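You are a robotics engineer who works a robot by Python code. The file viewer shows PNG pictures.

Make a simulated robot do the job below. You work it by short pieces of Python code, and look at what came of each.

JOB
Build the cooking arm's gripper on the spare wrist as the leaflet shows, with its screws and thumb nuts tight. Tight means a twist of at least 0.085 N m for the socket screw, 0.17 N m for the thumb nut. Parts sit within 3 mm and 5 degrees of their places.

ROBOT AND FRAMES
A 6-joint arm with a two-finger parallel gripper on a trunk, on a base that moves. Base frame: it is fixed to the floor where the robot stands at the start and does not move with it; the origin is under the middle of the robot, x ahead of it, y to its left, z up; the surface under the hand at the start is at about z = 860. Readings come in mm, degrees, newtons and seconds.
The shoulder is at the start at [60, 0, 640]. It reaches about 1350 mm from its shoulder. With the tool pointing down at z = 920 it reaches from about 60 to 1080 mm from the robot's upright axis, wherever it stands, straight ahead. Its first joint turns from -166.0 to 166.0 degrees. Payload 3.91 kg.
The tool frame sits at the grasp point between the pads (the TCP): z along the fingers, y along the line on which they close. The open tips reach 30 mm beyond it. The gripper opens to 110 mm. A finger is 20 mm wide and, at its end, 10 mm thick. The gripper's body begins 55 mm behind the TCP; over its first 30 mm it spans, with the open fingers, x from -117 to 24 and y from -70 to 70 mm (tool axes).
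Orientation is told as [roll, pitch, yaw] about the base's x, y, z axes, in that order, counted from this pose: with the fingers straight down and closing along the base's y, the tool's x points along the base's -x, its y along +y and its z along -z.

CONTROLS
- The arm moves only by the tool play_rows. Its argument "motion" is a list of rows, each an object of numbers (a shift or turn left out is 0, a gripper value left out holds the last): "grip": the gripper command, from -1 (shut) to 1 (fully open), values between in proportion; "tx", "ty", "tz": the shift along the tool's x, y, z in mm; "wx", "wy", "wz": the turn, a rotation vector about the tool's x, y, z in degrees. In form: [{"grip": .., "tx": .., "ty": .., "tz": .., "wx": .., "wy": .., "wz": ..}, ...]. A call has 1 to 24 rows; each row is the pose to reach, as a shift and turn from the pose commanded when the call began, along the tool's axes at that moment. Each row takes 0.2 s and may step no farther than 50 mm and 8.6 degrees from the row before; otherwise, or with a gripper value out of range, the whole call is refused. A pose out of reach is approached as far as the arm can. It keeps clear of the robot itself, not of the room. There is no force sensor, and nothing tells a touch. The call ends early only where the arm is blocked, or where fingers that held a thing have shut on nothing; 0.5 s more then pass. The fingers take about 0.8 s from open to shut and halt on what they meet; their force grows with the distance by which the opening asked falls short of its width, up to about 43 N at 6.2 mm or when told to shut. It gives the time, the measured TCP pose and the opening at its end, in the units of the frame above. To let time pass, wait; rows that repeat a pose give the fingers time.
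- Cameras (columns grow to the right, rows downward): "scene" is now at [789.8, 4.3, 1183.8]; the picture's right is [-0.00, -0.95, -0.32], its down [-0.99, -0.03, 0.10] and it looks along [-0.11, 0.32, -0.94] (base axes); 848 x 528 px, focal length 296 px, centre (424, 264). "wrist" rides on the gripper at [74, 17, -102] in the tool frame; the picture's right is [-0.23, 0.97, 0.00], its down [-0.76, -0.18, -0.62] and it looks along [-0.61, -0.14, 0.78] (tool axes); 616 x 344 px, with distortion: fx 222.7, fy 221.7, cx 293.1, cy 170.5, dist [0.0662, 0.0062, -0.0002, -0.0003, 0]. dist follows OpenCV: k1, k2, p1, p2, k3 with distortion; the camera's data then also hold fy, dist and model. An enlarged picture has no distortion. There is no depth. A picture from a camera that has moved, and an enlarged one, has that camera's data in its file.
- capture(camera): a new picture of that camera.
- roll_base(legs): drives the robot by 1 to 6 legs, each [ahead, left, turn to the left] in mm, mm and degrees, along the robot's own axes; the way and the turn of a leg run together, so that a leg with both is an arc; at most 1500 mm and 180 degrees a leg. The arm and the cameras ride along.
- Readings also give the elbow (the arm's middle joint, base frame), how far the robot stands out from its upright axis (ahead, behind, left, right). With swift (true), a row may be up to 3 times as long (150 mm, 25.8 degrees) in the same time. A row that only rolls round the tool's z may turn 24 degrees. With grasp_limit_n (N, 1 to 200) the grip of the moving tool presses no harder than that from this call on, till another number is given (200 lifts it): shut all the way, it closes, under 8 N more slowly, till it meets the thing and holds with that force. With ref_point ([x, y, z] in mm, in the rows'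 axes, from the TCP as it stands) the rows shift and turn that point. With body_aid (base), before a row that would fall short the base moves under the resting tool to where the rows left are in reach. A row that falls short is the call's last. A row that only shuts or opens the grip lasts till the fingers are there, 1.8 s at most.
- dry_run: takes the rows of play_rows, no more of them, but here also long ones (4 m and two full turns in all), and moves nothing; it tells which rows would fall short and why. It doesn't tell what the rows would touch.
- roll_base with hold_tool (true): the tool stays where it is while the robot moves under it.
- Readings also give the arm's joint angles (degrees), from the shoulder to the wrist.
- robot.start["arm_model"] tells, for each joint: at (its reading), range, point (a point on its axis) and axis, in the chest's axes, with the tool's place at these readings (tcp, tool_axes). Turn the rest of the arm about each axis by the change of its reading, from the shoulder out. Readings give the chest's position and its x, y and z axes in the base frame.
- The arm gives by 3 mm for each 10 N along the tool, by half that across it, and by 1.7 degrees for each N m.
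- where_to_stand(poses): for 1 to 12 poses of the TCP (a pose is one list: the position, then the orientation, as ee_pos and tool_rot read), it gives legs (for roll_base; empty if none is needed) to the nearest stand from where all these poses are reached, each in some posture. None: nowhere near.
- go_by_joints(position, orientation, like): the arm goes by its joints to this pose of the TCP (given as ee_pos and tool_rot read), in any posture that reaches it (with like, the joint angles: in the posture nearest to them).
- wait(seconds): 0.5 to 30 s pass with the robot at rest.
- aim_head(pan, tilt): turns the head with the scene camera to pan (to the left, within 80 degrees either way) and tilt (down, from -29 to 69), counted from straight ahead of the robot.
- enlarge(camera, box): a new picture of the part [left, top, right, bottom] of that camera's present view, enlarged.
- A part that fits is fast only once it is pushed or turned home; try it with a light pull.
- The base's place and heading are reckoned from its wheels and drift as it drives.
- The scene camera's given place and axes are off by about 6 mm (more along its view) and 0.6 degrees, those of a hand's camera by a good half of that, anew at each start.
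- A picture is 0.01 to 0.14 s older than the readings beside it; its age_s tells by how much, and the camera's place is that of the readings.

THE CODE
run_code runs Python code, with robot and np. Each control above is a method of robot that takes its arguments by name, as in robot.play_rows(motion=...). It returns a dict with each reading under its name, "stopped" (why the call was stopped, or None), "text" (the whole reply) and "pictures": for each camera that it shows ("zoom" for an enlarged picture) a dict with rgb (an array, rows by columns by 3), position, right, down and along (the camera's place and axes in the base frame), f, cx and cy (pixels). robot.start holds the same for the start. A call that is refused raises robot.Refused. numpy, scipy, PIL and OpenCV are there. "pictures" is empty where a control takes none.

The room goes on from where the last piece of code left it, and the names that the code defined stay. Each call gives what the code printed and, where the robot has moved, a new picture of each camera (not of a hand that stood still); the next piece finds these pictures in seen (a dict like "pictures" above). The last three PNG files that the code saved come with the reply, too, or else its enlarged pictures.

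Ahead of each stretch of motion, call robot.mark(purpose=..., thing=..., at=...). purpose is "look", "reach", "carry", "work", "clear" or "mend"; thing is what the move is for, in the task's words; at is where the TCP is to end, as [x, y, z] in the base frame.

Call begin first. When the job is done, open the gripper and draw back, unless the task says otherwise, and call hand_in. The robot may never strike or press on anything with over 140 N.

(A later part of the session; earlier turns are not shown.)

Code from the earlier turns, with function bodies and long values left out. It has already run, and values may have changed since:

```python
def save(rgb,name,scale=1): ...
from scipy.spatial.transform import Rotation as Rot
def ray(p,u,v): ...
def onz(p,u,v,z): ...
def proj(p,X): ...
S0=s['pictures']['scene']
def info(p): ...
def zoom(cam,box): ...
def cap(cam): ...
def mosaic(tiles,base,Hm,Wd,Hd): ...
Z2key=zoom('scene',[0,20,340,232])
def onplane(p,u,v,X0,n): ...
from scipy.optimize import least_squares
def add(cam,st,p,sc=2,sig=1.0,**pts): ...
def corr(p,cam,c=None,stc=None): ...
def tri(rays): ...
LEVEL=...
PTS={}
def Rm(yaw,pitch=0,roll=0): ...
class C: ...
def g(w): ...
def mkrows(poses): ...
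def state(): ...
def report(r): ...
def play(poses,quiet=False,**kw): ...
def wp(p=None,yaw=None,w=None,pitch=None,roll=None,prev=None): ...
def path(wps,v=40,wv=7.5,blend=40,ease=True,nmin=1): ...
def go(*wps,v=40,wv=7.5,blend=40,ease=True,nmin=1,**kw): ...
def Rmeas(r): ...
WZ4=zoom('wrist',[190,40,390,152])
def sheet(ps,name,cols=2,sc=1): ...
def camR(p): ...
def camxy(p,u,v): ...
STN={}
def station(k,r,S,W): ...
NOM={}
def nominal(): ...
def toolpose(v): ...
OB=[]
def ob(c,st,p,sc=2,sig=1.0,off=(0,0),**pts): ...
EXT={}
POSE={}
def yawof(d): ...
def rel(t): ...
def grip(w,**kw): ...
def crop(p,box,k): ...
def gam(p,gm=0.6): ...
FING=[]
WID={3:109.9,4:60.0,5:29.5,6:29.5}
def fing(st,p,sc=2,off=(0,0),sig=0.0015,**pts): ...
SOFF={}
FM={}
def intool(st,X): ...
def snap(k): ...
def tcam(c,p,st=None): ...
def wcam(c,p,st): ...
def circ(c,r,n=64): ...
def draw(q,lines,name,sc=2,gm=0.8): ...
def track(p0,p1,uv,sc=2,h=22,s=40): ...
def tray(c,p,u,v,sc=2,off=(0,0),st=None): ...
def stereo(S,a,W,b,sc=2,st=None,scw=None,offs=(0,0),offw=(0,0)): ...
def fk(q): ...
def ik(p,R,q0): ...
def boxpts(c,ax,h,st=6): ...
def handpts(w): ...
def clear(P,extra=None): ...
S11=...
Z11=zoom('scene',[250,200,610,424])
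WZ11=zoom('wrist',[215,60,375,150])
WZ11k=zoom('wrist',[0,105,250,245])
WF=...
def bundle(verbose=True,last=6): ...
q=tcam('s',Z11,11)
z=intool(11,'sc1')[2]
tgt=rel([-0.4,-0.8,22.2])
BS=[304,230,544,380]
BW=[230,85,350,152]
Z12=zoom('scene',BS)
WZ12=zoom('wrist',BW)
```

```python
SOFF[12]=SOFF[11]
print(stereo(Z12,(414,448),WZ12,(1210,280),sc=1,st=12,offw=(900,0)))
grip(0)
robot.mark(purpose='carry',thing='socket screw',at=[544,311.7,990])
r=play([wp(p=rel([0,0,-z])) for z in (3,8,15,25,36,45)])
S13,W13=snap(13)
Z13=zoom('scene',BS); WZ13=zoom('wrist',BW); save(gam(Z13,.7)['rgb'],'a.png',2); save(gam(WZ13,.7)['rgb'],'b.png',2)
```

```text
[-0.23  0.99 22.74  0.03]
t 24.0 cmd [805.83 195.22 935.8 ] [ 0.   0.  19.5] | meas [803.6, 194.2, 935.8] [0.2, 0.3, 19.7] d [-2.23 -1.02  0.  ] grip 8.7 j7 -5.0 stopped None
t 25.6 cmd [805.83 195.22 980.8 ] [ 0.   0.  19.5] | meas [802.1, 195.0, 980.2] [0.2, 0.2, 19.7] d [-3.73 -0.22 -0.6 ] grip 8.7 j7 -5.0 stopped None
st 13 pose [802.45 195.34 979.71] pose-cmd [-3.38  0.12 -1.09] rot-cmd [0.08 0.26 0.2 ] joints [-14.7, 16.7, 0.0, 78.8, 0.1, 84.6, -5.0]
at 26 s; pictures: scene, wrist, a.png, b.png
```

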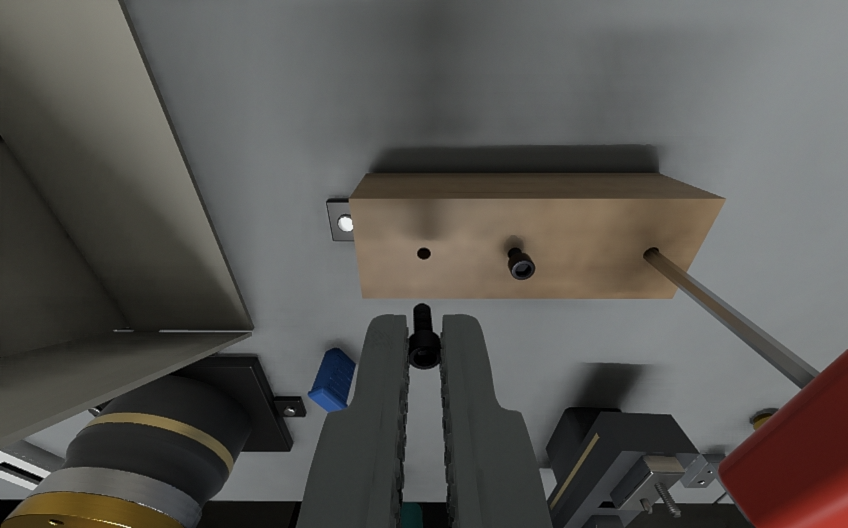

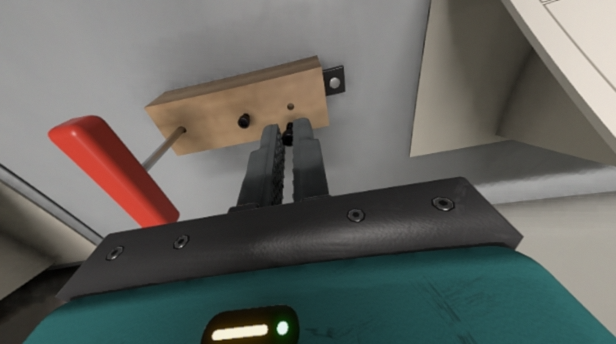

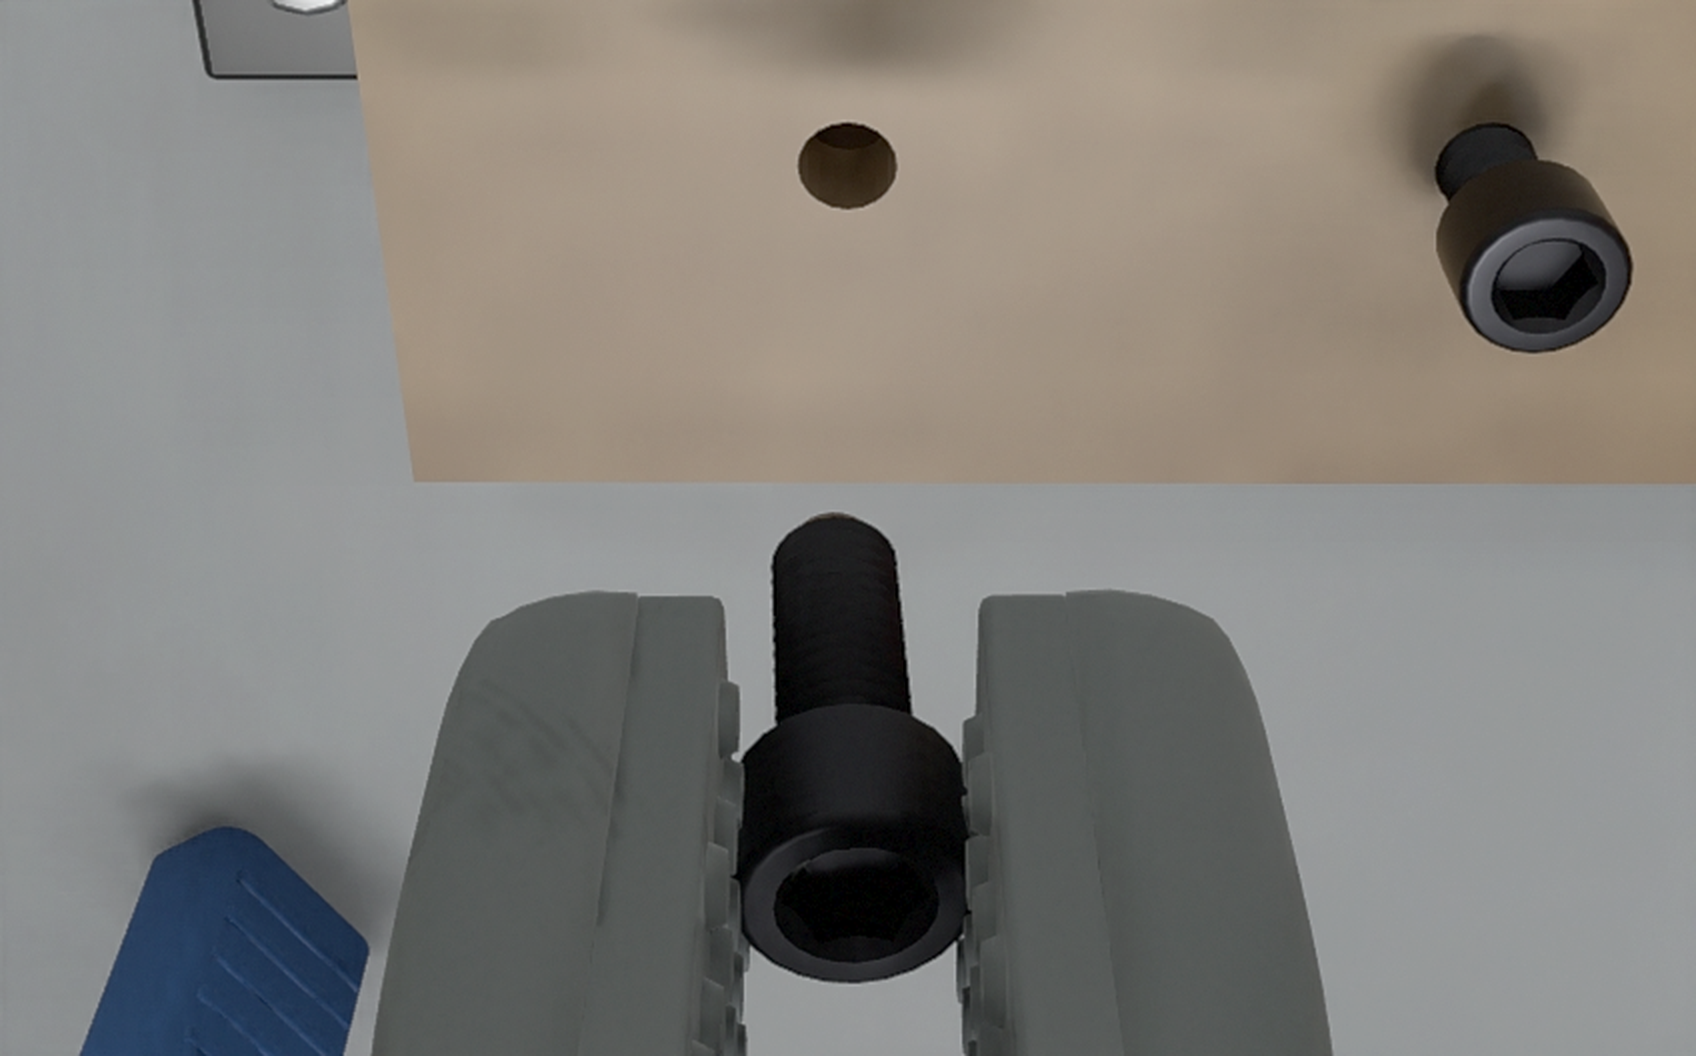

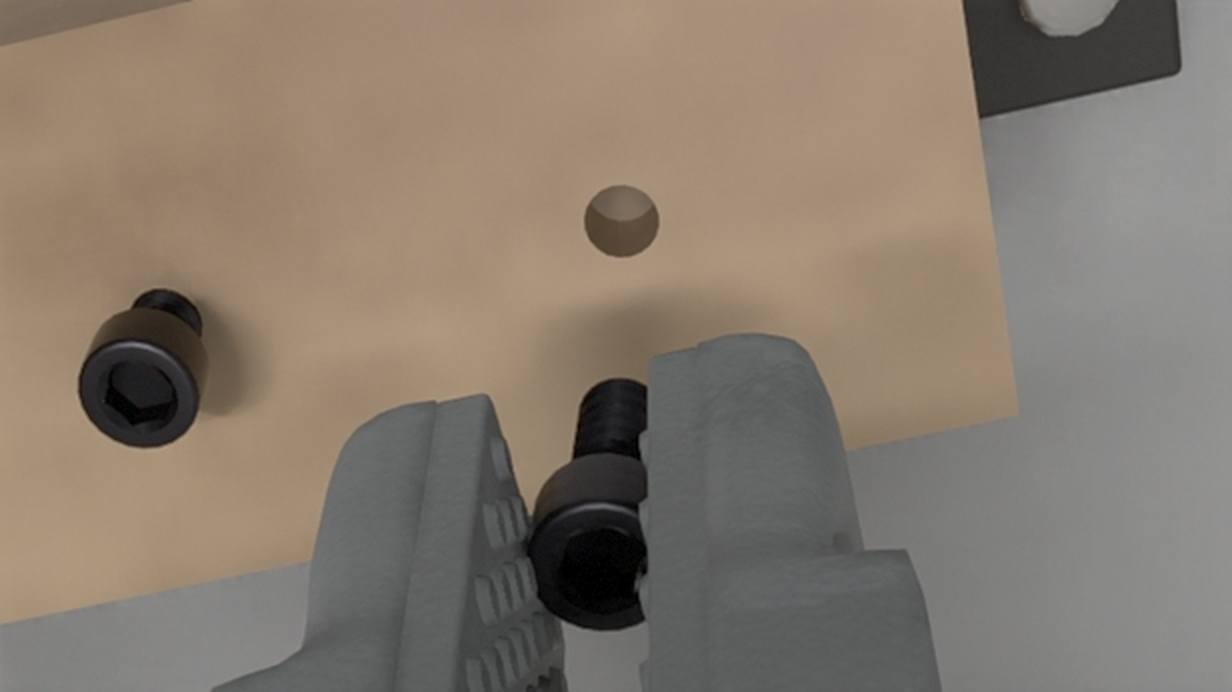

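```python
def soff(st,p,sc=2,off=(0,0),**pts):
    def f(x):
        r=[(x-[0,.15,0])/[1,.5,.15]]
        for n,(u,v) in pts.items():
            F=FM[n[0]].copy(); F[1]=(F[1]+WID[st]/2)*(1 if n[1]=='L' else -1); d=(F-EXT['s'][0]-x)@EXT['s'][1]
            r.append((d[:2]/d[2]-camxy(p,(u-off[0])/sc,(v-off[1])/sc))/0.0015)
        return np.concatenate(r)
    SOFF[st]=least_squares(f,np.zeros(3)).x; print('soff',st,SOFF[st])
soff(13,Z13,nL=(720,599),nR=(983,597))
hd=stereo(Z13,(856,903),WZ13,(603,565),st=13); tp=stereo(Z13,(835,563),WZ13,(618,415),st=13); print(hd,tp)
P=path([dict(p=[790,188,1020],yaw=22),dict(p=[665,175,1030],yaw=60),dict(p=[546.5,310.3,1030],yaw=109.5),dict(p=[546.5,310.3,1006])],blend=50,wv=8.3)
if clear(P)>15:
    play(P); S14,W14=snap(14)
    Z14=zoom('scene',BS); WZ14=zoom('wrist',BW); save(gam(Z14,.7)['rgb'],'a.png',2); save(gam(WZ14,.7)['rgb'],'b.png',2)
```

```text
soff 13 [0.12 0.21 0.02]
[-0.12 -0.1  22.36  0.07] [-0.32  0.76 42.81  0.17]
rows 14 clearance {'leaflet': (43, 1), 'key': (60, 0), 'wall': (72, 0)}
t 29.0 cmd [ 546.5  310.3 1006. ] [  0.    0.  109.5] | meas [544.0, 311.3, 1005.9] [0.1, 0.0, 109.4] d [-2.5  1.  -0.1] grip 8.7 j7 -76.6 stopped None
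st 14 pose [ 543.21  311.38 1005.57] pose-cmd [-3.29  1.08 -0.43] rot-cmd [ 0.02  0.07 -0.1 ] joints [-32.8, -2.2, 0.0, 99.3, 0.0, 82.8, -76.6]
at 29 s; pictures: scene, wrist, a.png, b.png
```

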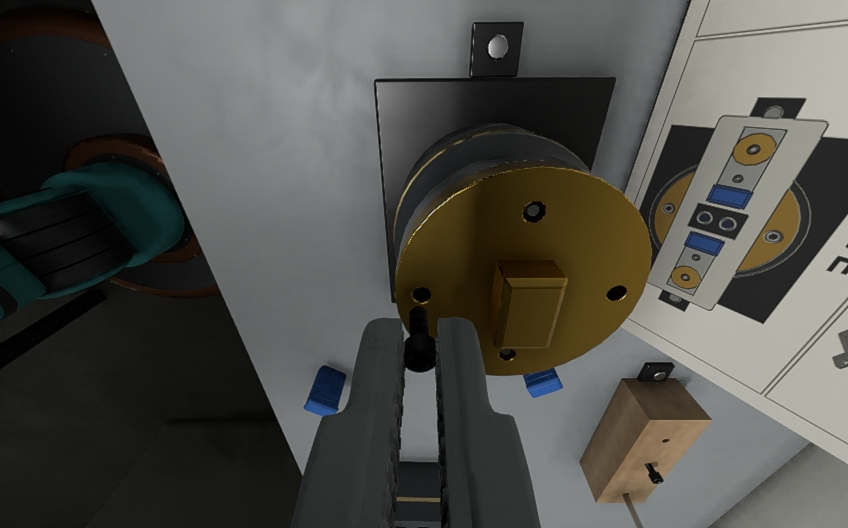

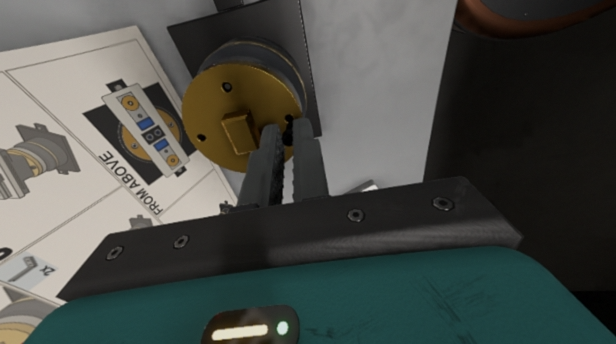

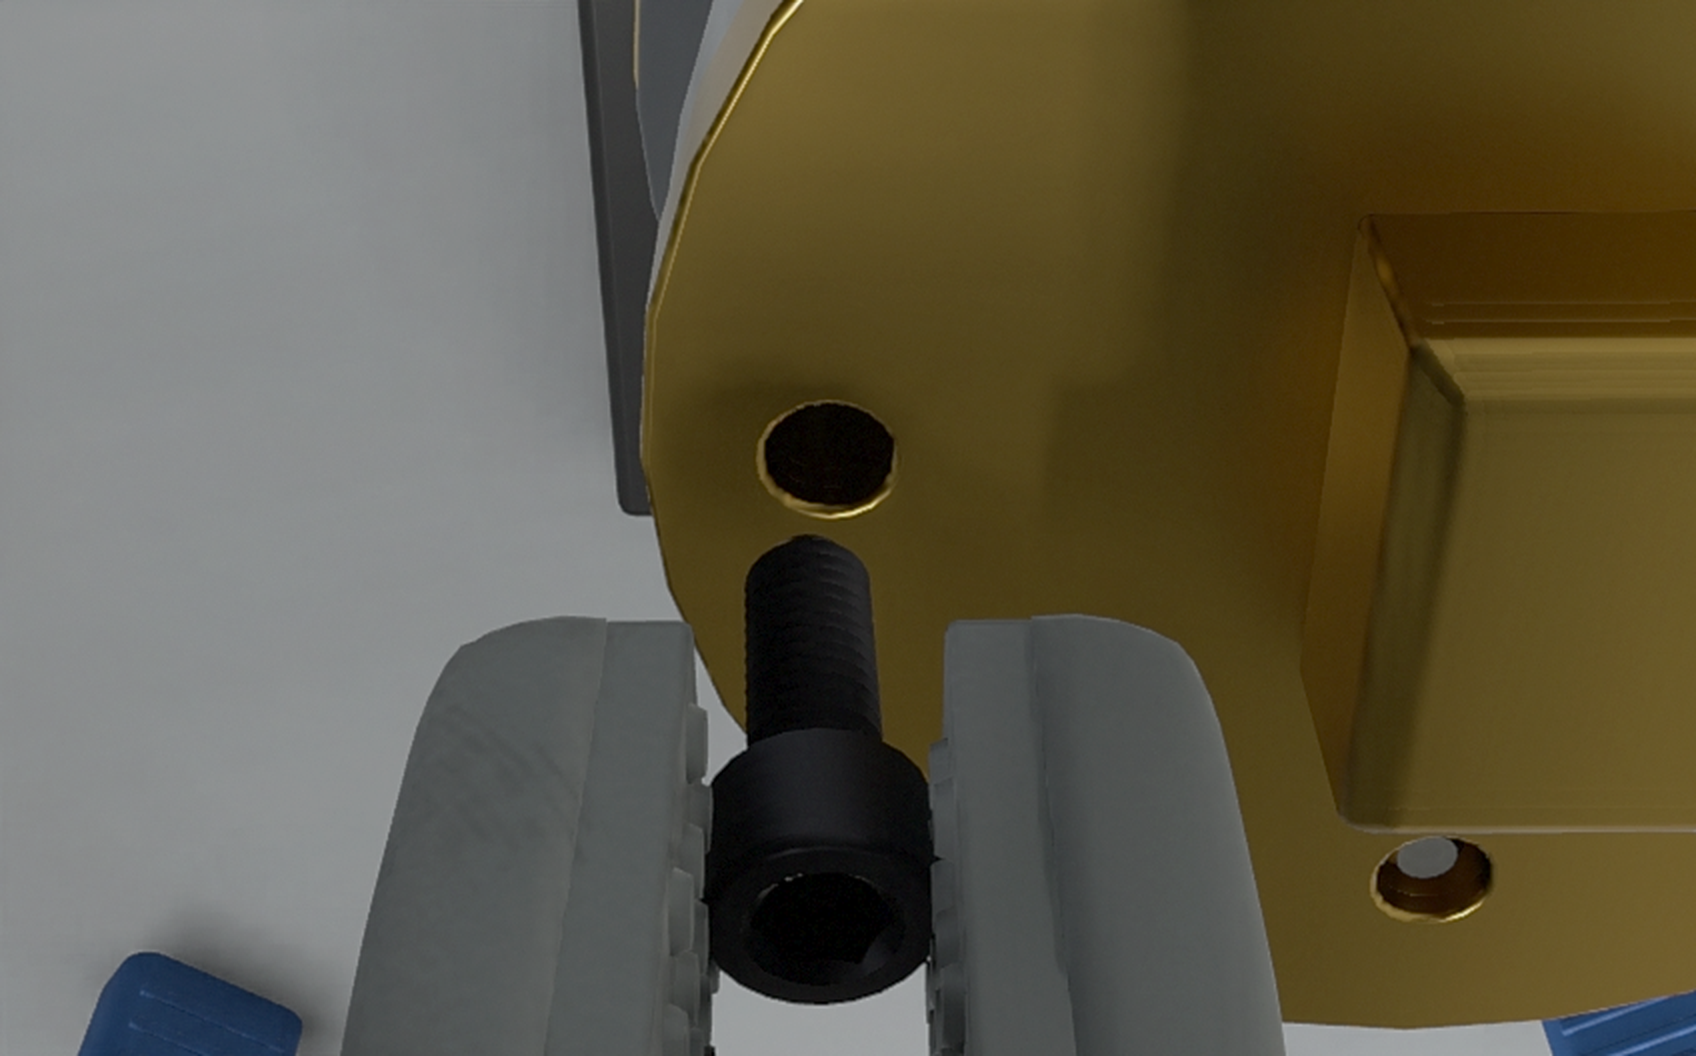

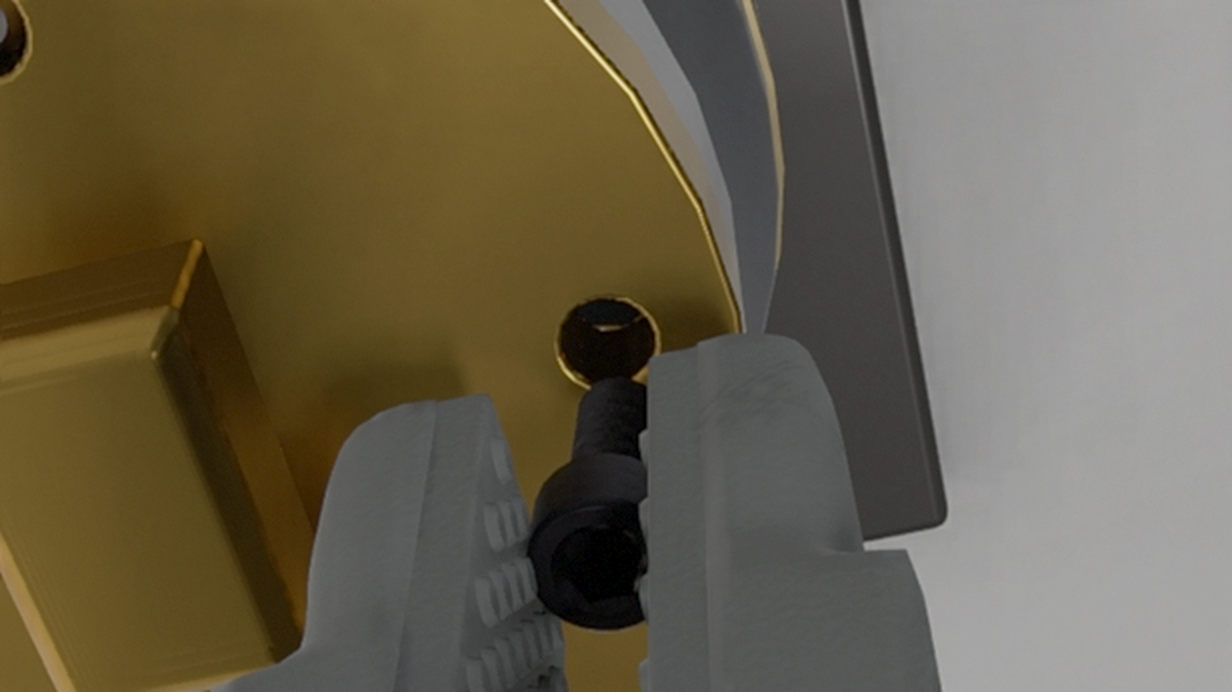

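```python
soff(14,Z14,nL=(689,623),nR=(949,622)); fing(14,Z14,nL=(689,623),nR=(949,622))
ho=stereo(Z14,(828,460),WZ14,(609,343),st=14); hd=stereo(Z14,(822,926),WZ14,(603,565),st=14); tp=stereo(Z14,(807,585),WZ14,(618,415),st=14); print(ho,hd,tp)
Z14b=zoom('scene',[380,10,720,222]); WZ14b=zoom('wrist',[150,50,330,150]); Z14c=zoom('scene',[400,180,700,367])
sheet([Z14b,gam(WZ14b,.7),Z14c],'a.png')
```

```text
soff 14 [-1.12 -1.07  0.04]
[ 0.26  0.04 53.42  0.  ] [-0.1  -0.06 22.33  0.  ] [-0.29  0.81 42.73  0.24]
a.png cell 900 600
at 29 s; pictures: a.png
```

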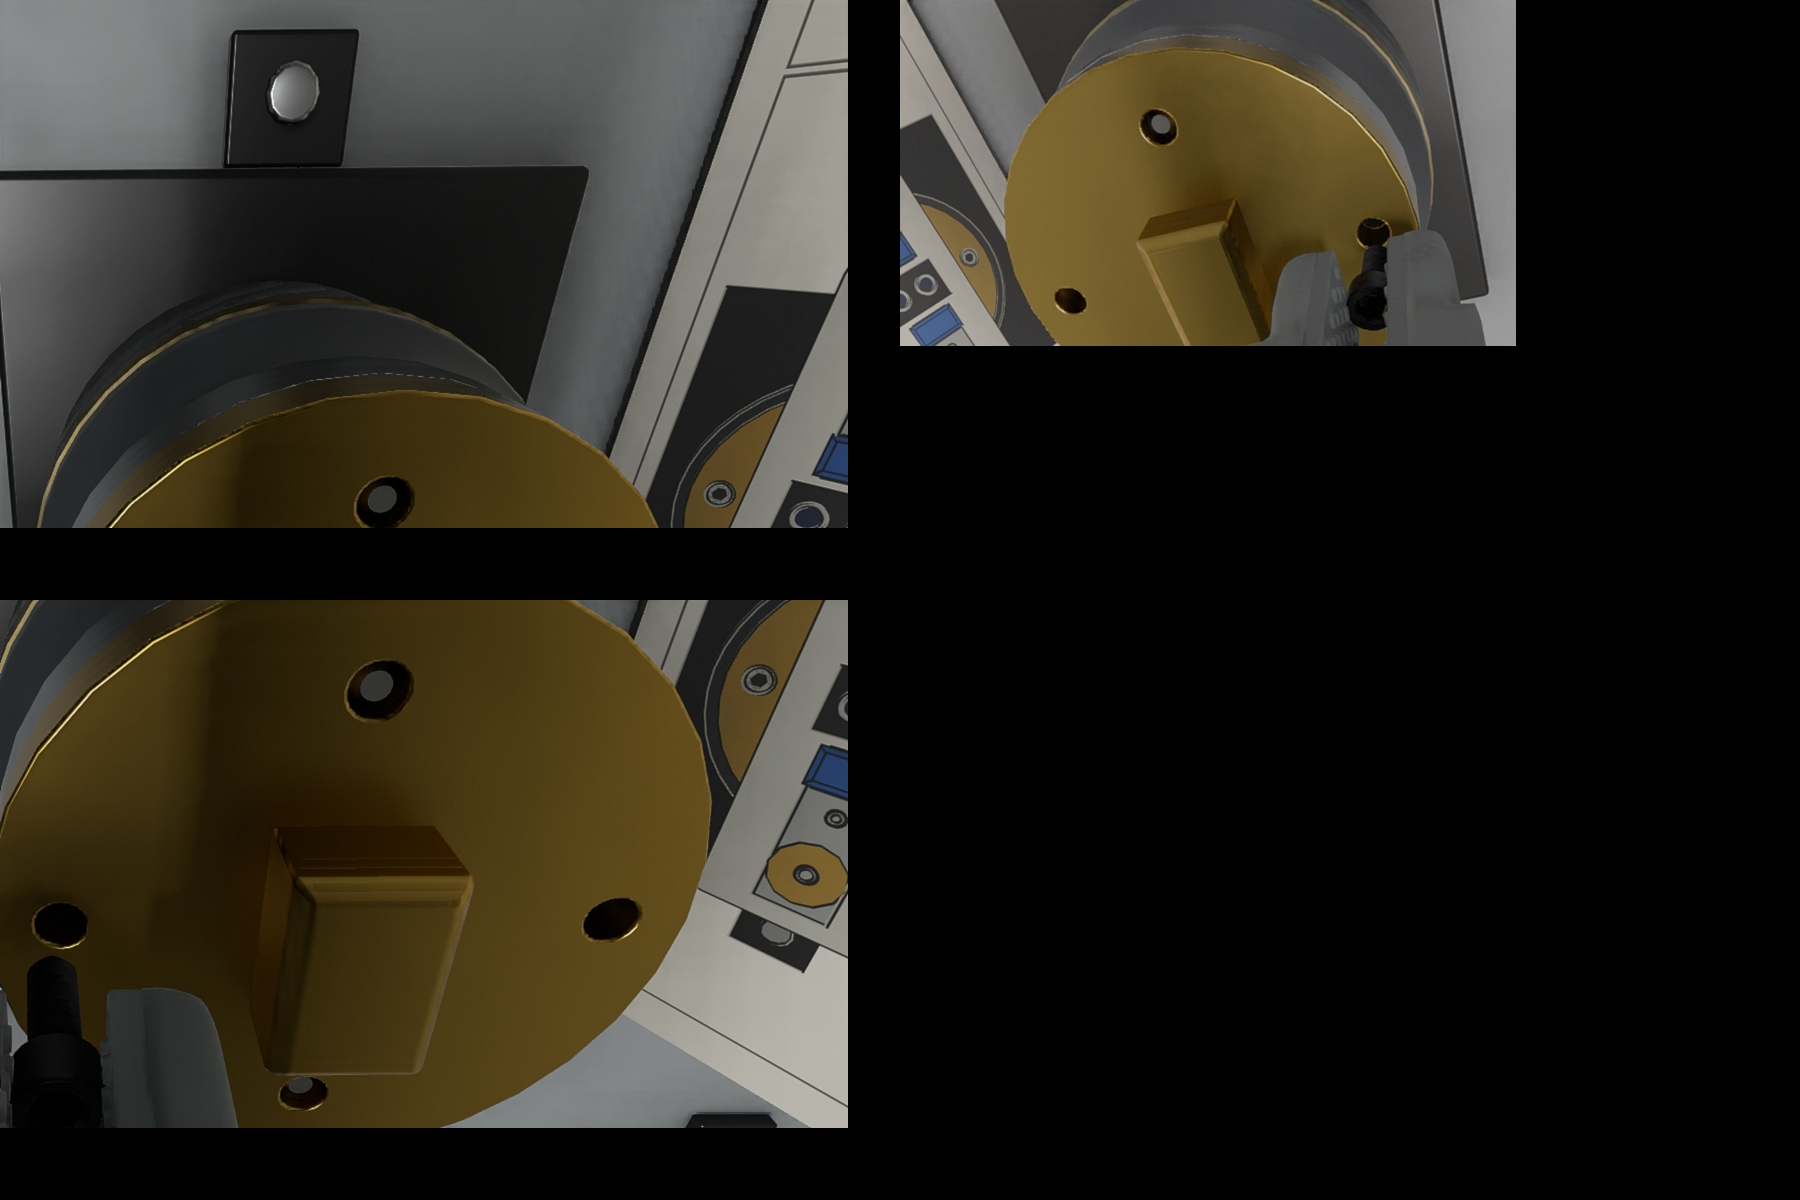

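```python
ob('s',14,Z14,sig=.8,pN=(828,460),pinR=(1427,857)); ob('w',14,WZ14,sig=.8,pN=(609,343))
ob('s',14,Z14b,sc=1,sig=.7,wboltL=(294.5,92),pinL=(382,498.5)); ob('s',14,Z14c,sc=1,sig=.7,off=(0,600),pF=(612,919.5))
ob('w',14,WZ14b,sc=1,sig=.7,off=(900,0),pinR=(1160.3,124),pF=(1070.5,301.5))
LEVEL.append(['pN','pF'])
def steps(t,n,yaw=None,lead=None):
    t=np.array(t,float); out=[]
    for i in range(1,n+1):
        f=i/n; fl=min(1,i/(lead or max(1,n//2)))
        out.append(wp(p=rel([t[0]*fl,t[1]*fl,t[2]*f]),yaw=None if yaw is None else C.e[0]+(yaw-C.e[0])*fl))
    return out
play(steps([0.3,-0.3,13],4))
def look(k,bs=None,bw=None,gm=.7,two=False):
    S,W=snap(k); Z=zoom('scene',bs or BS); WZ=zoom('wrist',bw or BW); PIC[k]=(S,W,Z,WZ)
    if two: save(gam(Z,gm)['rgb'],'a.png',2); save(gam(WZ,gm)['rgb'],'b.png',2)
    else: sheet([gam(Z,gm),gam(WZ,gm)],'a.png')
    return Z,WZ
PIC={}
Z15,WZ15=look(15)
```

```text
t 30.1 cmd [546.88 310.12 993.  ] [  0.    0.  109.5] | meas [544.4, 312.2, 993.7] [0.2, 0.0, 109.4] d [-2.48  2.08  0.7 ] grip 8.7 j7 -76.7 stopped None
st 15 pose [544.36 311.55 992.99] pose-cmd [-2.52  1.44 -0.01] rot-cmd [-0.    0.11 -0.11] joints [-32.7, -2.1, 0.0, 100.5, 0.0, 81.5, -76.7]
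a.png cell 900 600
at 30 s; pictures: scene, wrist, a.png
```

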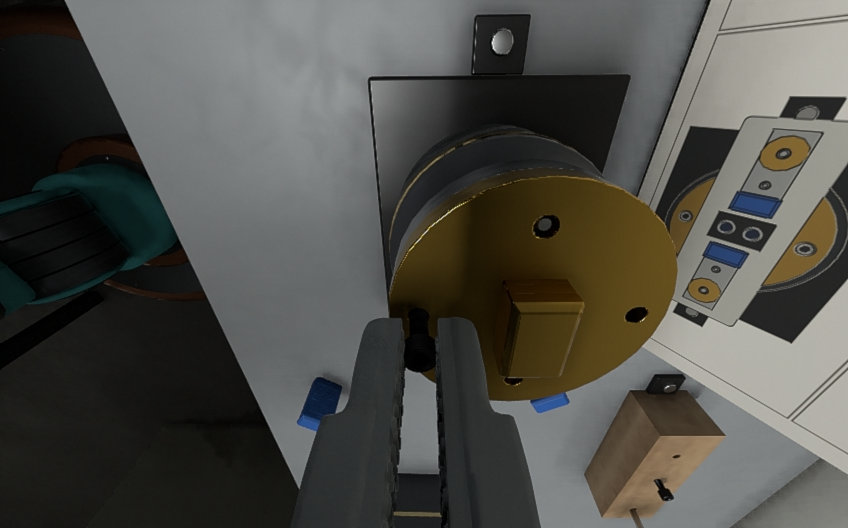

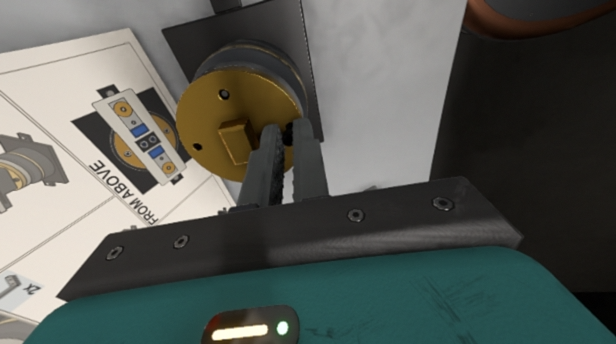

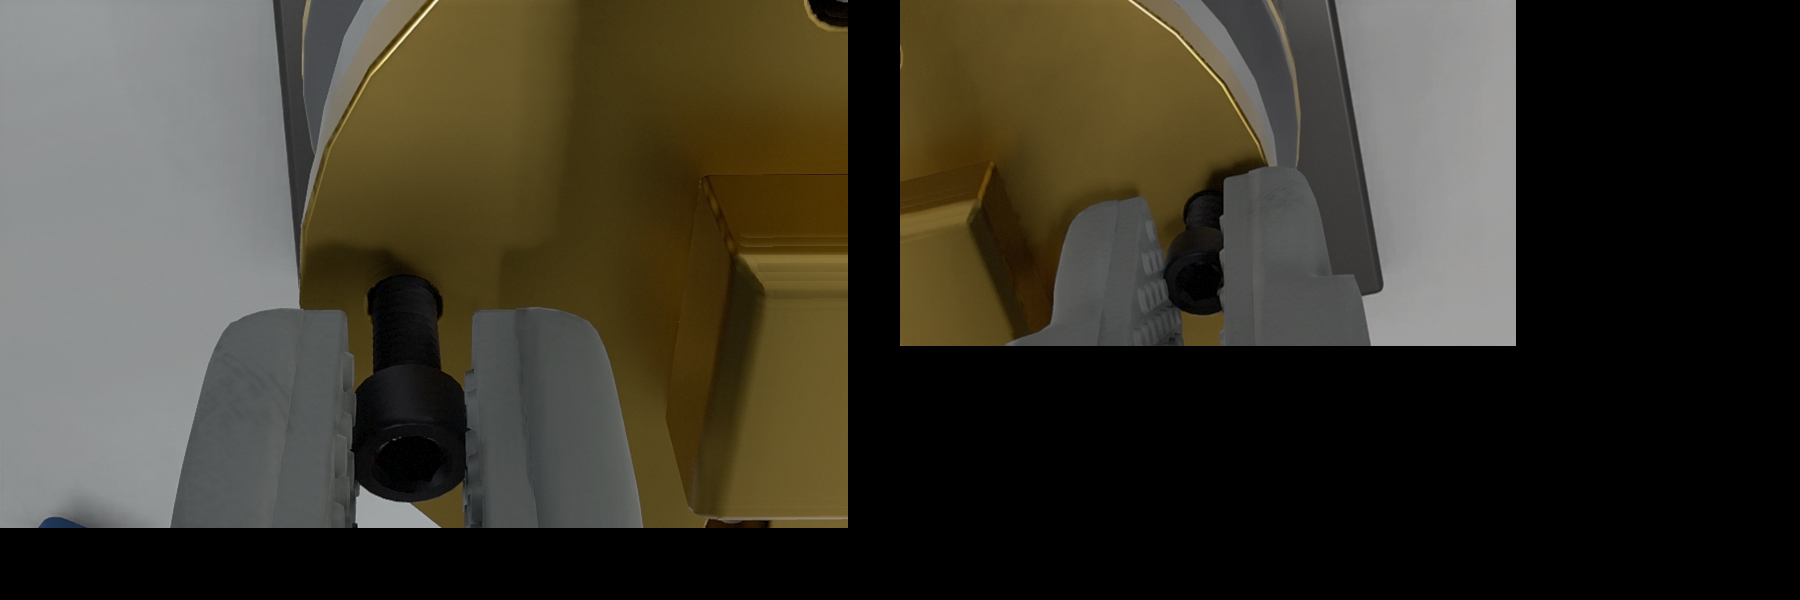

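```python
play(steps([0,0.2,8.5],3))
Z16,WZ16=look(16,[380,190,700,390],[150,50,330,150],two=True)
```

```text
t 30.9 cmd [546.69 310.05 984.5 ] [  0.    0.  109.5] | meas [543.9, 311.7, 984.4] [0.3, -0.1, 109.5] d [-2.79  1.65 -0.1 ] grip 8.7 j7 -76.7 stopped None
st 16 pose [543.82 311.39 984.47] pose-cmd [-2.88  1.34 -0.03] rot-cmd [-0.03  0.29 -0.07] joints [-32.7, -1.9, 0.0, 101.1, 0.1, 80.9, -76.7]
at 31 s; pictures: scene, wrist, a.png, b.png
```

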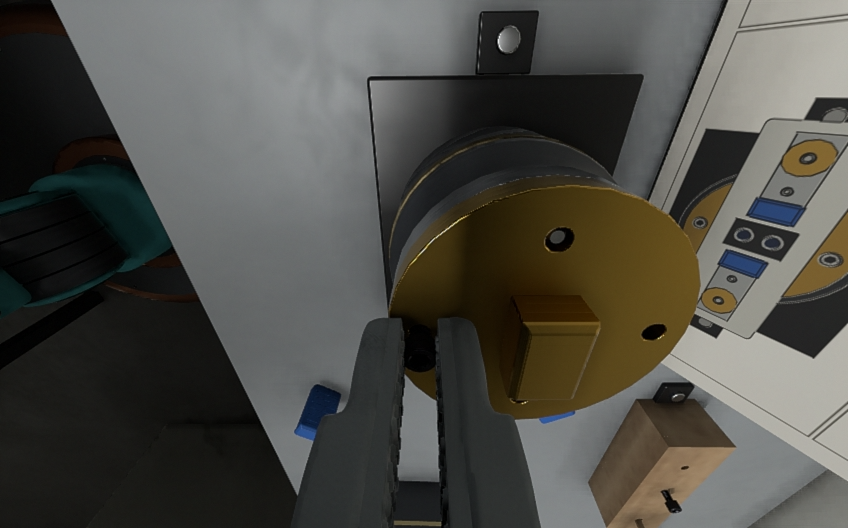

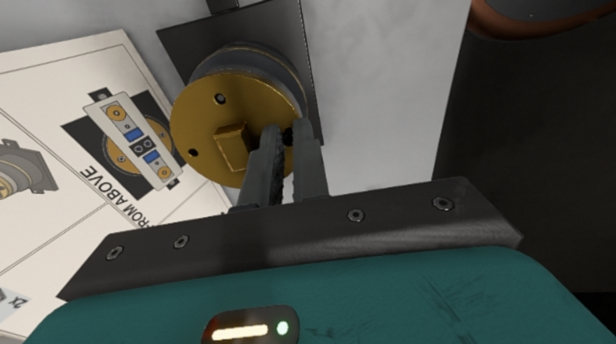

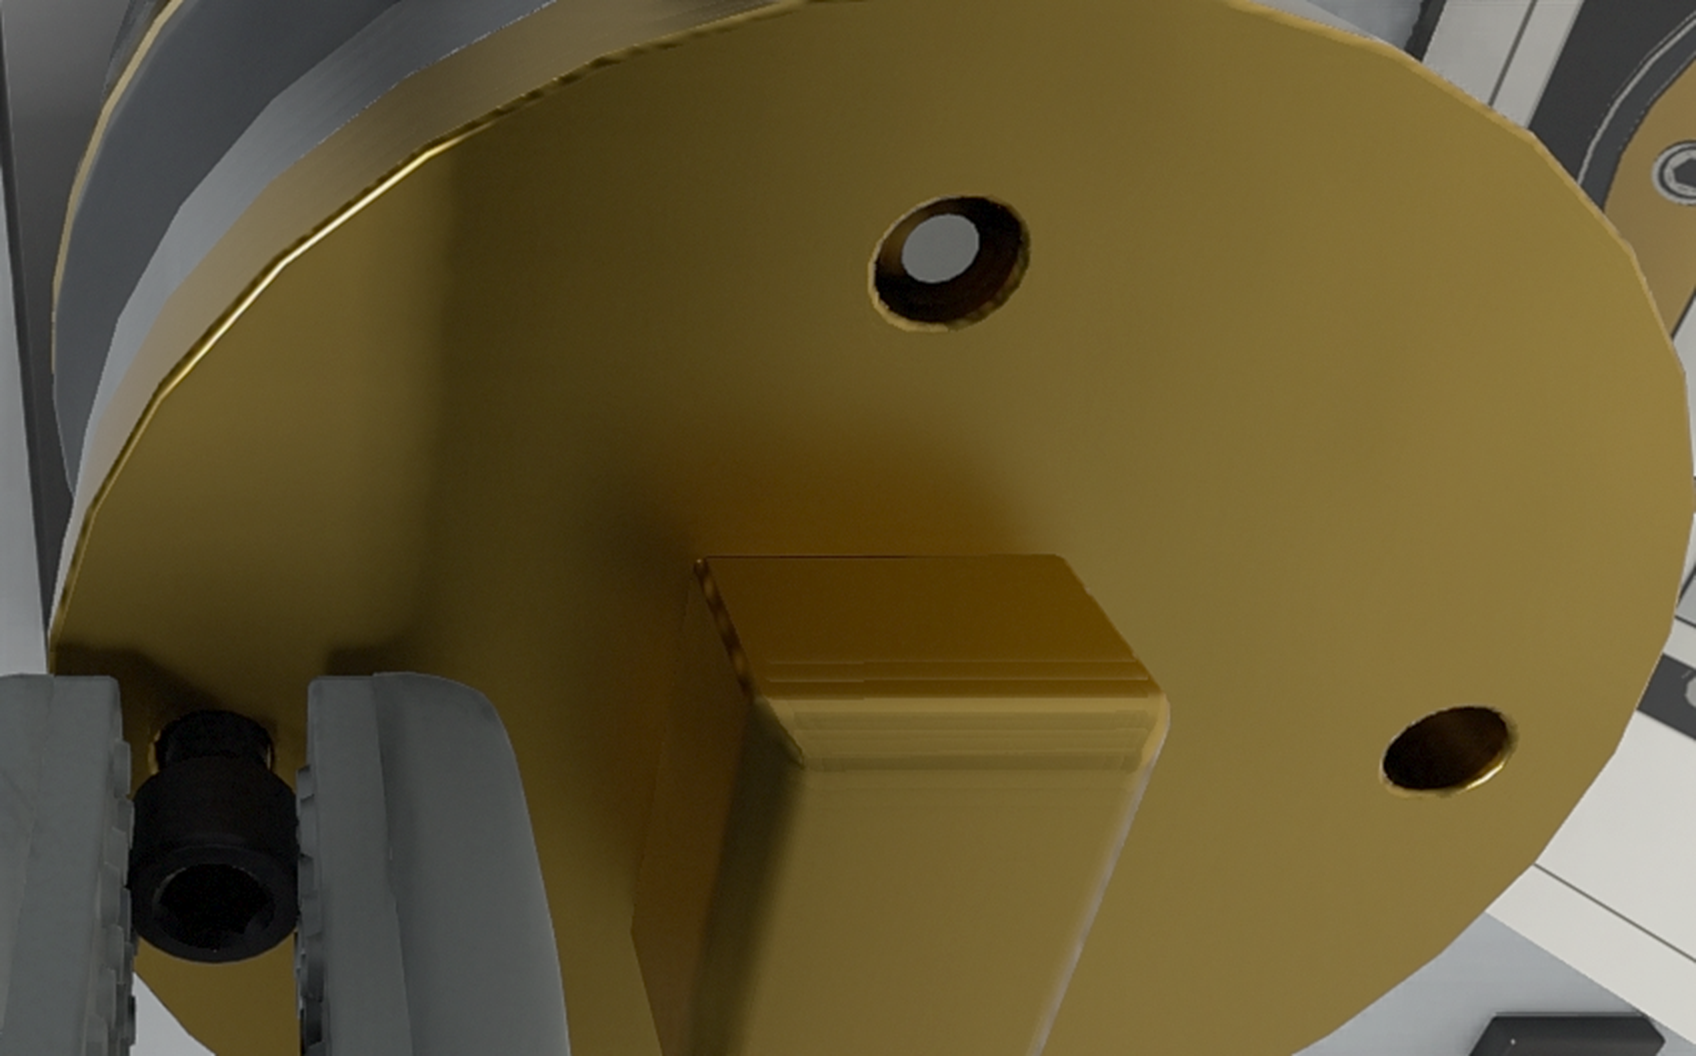

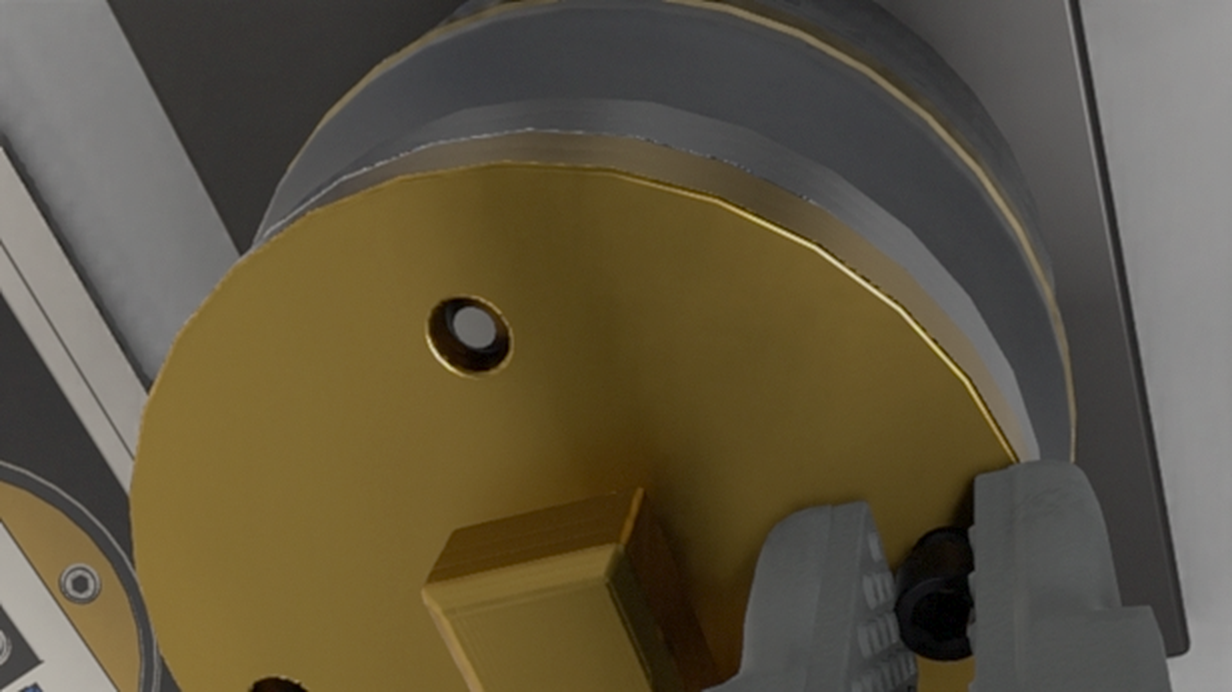

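```python
robot.mark(purpose='work',thing='socket screw',at=[544,311.7,984])
play([wp(w=17)])
Z17,WZ17=look(17,two=True)
```

```text
t 31.8 cmd [546.69 310.05 984.5 ] [  0.    0.  109.5] | meas [546.5, 312.4, 982.4] [0.2, 0.0, 109.5] d [-0.19  2.35 -2.1 ] grip 16.5 j7 -76.7 stopped None
st 17 pose [546.43 312.25 982.66] pose-cmd [-0.26  2.2  -1.84] rot-cmd [-0.05  0.12 -0.06] joints [-32.7, -1.8, 0.0, 101.2, 0.0, 80.6, -76.7]
at 32 s; pictures: scene, wrist, a.png, b.png
```

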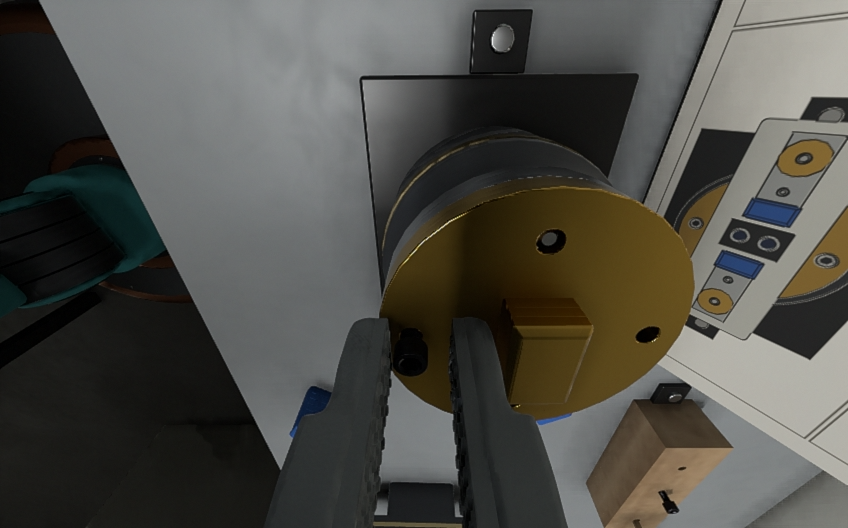

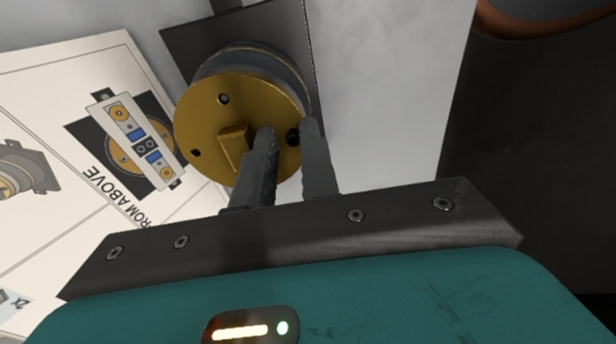

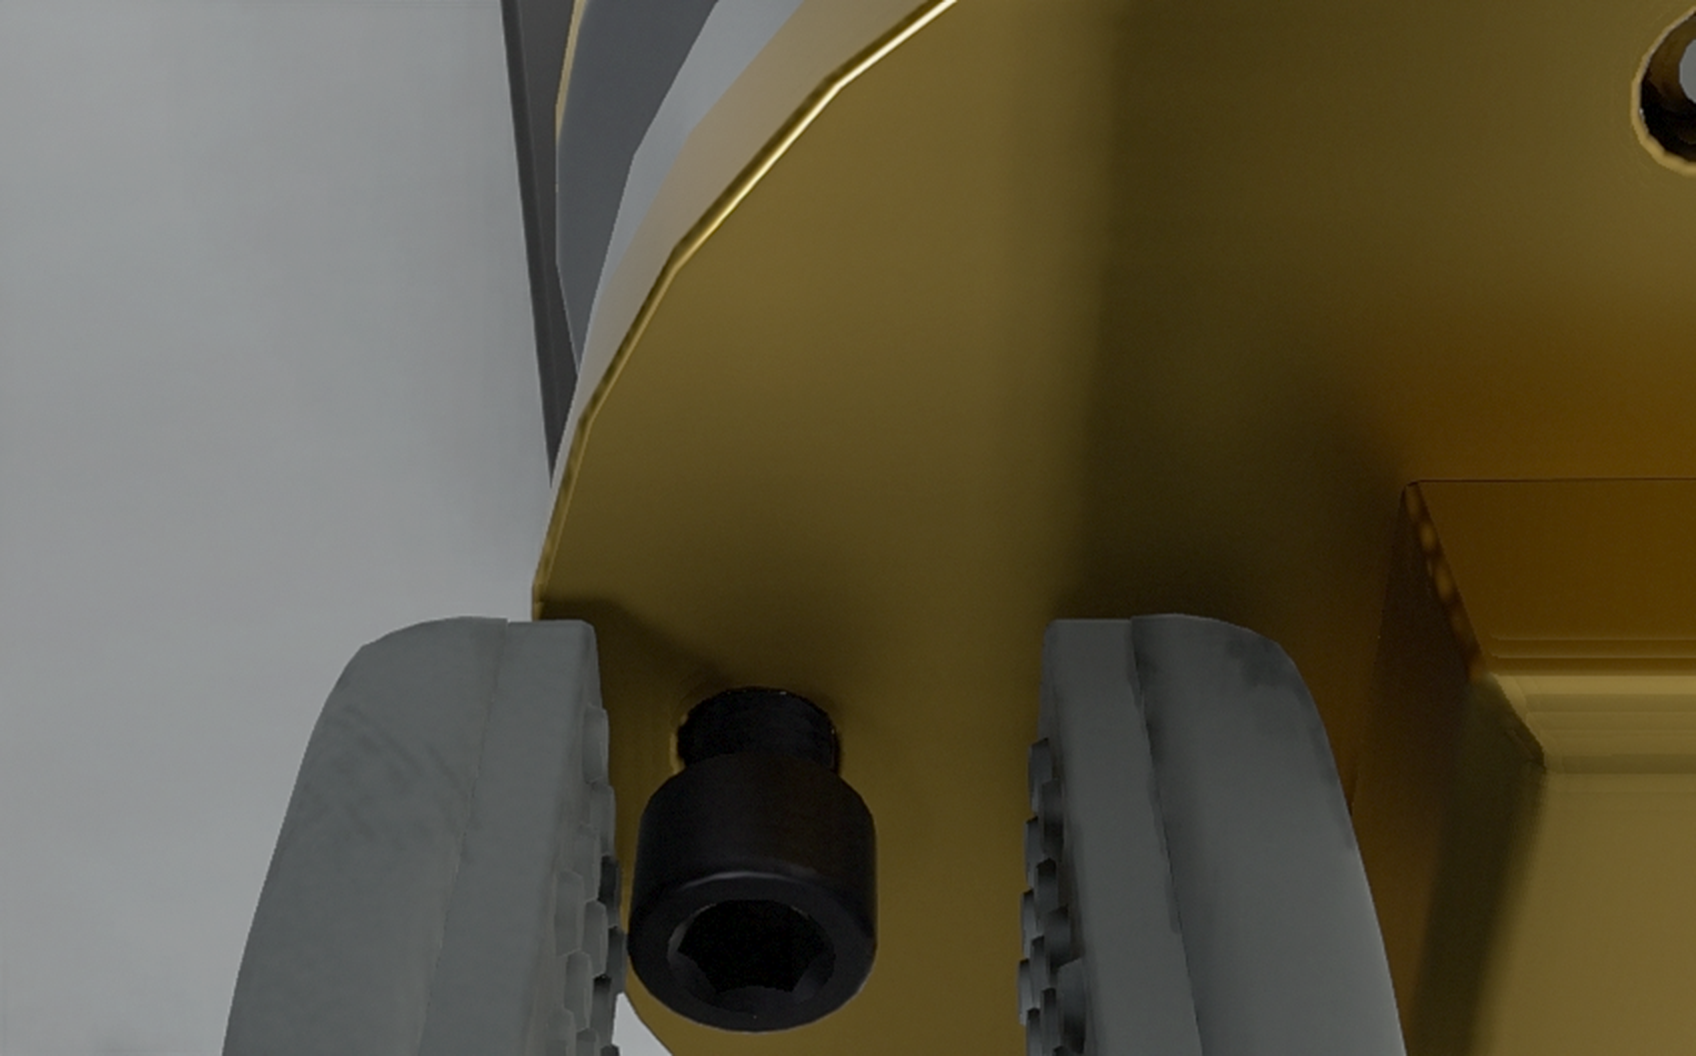

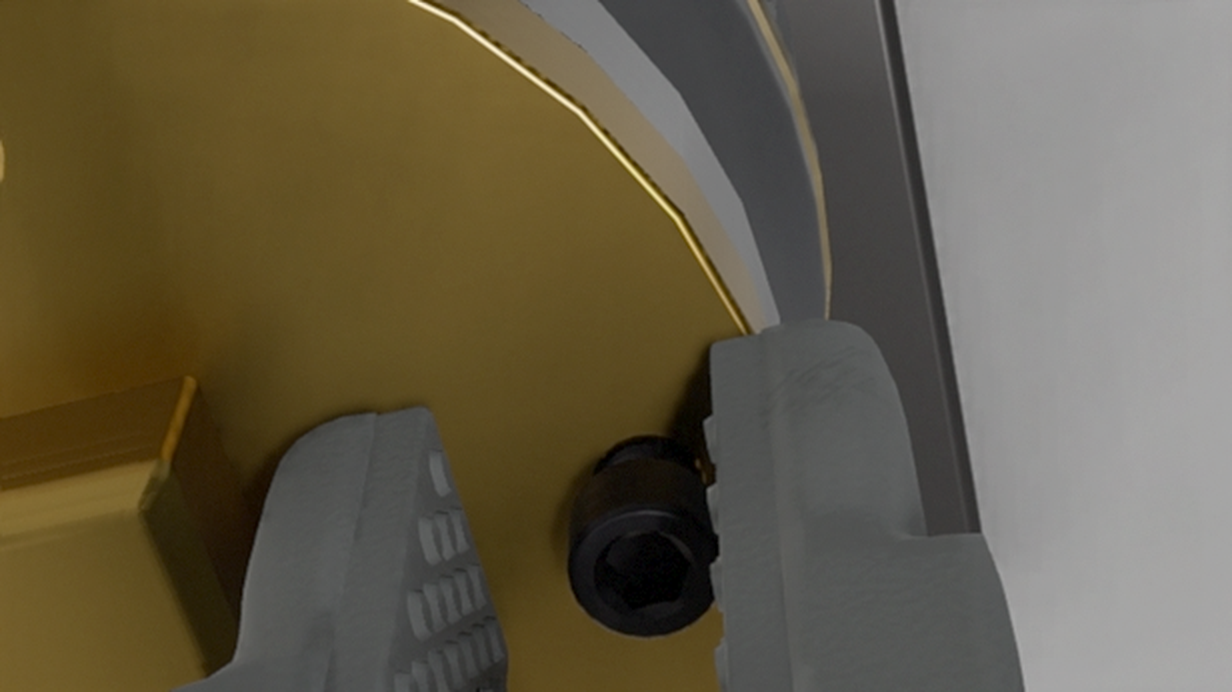

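```python
soff(17,Z17,nL=(592,623),nR=(1048,621))
hd=stereo(Z17,(753,953),WZ17,(643,572),st=17); print(hd, POSE[17][0]+POSE[17][1]@hd[:3])
q=tcam('s',Z17,17); o,d=ray(q,758/2,752/2); print('plate',o+d*(hd[0]-o[0])/d[0])
HIST=[]
_play=play
def play(poses,quiet=False,**kw):
    st=state(); r=_play(poses,quiet,**kw); HIST.append((st,np.array(poses),r['t'],r['ee_pos'],r['tool_rot'],r['joint angles'],r['grip_width'])); return r
def roll(yaw,step=23.5,w=None):
    n=int(np.ceil(abs(yaw-C.e[0])/step)); return [wp(yaw=C.e[0]+(yaw-C.e[0])*(i+1)/n,w=w) for i in range(n)]
def mkrows(poses):
    CR=Rm(*C.e); rows=[]
    for q in poses:
        t=CR.T@(np.array(q[:3])-C.p); w=np.degrees(Rot.from_matrix(CR.T@Rm(*q[3:6])).as_rotvec())
        if np.allclose(q[4:6],0) and np.allclose(C.e[1:],0): w=np.array([0,0,-(q[3]-C.e[0])])
        rows.append(dict(tx=float(t[0]),ty=float(t[1]),tz=float(t[2]),wx=float(w[0]),wy=float(w[1]),wz=float(w[2]),grip=g(q[6])))
    return rows
pc_=np.array([545.7,310.0,986.3])
P=[wp(p=pc_,yaw=116,w=20)]+[wp(p=pc_,yaw=y,w=20) for y in (137,158,179,199.5)]
print(robot.dry_run(motion=mkrows(P))['text']); clear(P)
play(P); print(C.last['text'])
Z18,WZ18=look(18,two=True)
```

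```text
soff 17 [-1.06 -1.03  0.07]
[-0.3   2.56 20.81  0.16] [543.87 311.66 961.86]
plate [-0.3   2.88 31.64]
every row is in reach
rows 5 clearance {}
t 33.3 cmd [545.7 310.  986.3] [  0.    0.  199.5] | meas [544.4, 311.6, 986.4] [0.0, 0.0, -160.3] d [-1.3  1.6  0.1] grip 19.8 j7 -166.9 stopped None
t: 33.3
ee_pos: [544.4, 311.6, 986.4]
tool_rot: [0.0, 0.0, -160.3]
grip_width: 19.8
joint angles: [-32.8, -2.0, 0.0, 101.0, 0.0, 80.9, -166.9]
elbow: [81.2, 11.3, 1234.2]
joints allow a turn about the tool's z of: [340.0, 0.0]
robot x, y, heading: [0.3, -1.0, 0.1]
stands out: [644.0, 305.0, 374.0, 305.0]
chest position: [62.0, 1.2, 640.2]
chest axes: [[1.0, 0.0, -0.0026], [0.0, 1.0, -0.001], [0.0026, 0.001, 1.0]]
head pan, tilt: [0.0, 30.1]
st 18 pose [544.06 311.53 986.45] pose-cmd [-1.64  1.53  0.15] rot-cmd [-0.01  0.07  0.18] joints [-32.8, -2.0, 0.0, 101.0, 0.0, 80.9, -166.9]
at 33 s; pictures: scene, wrist, a.png, b.png
```

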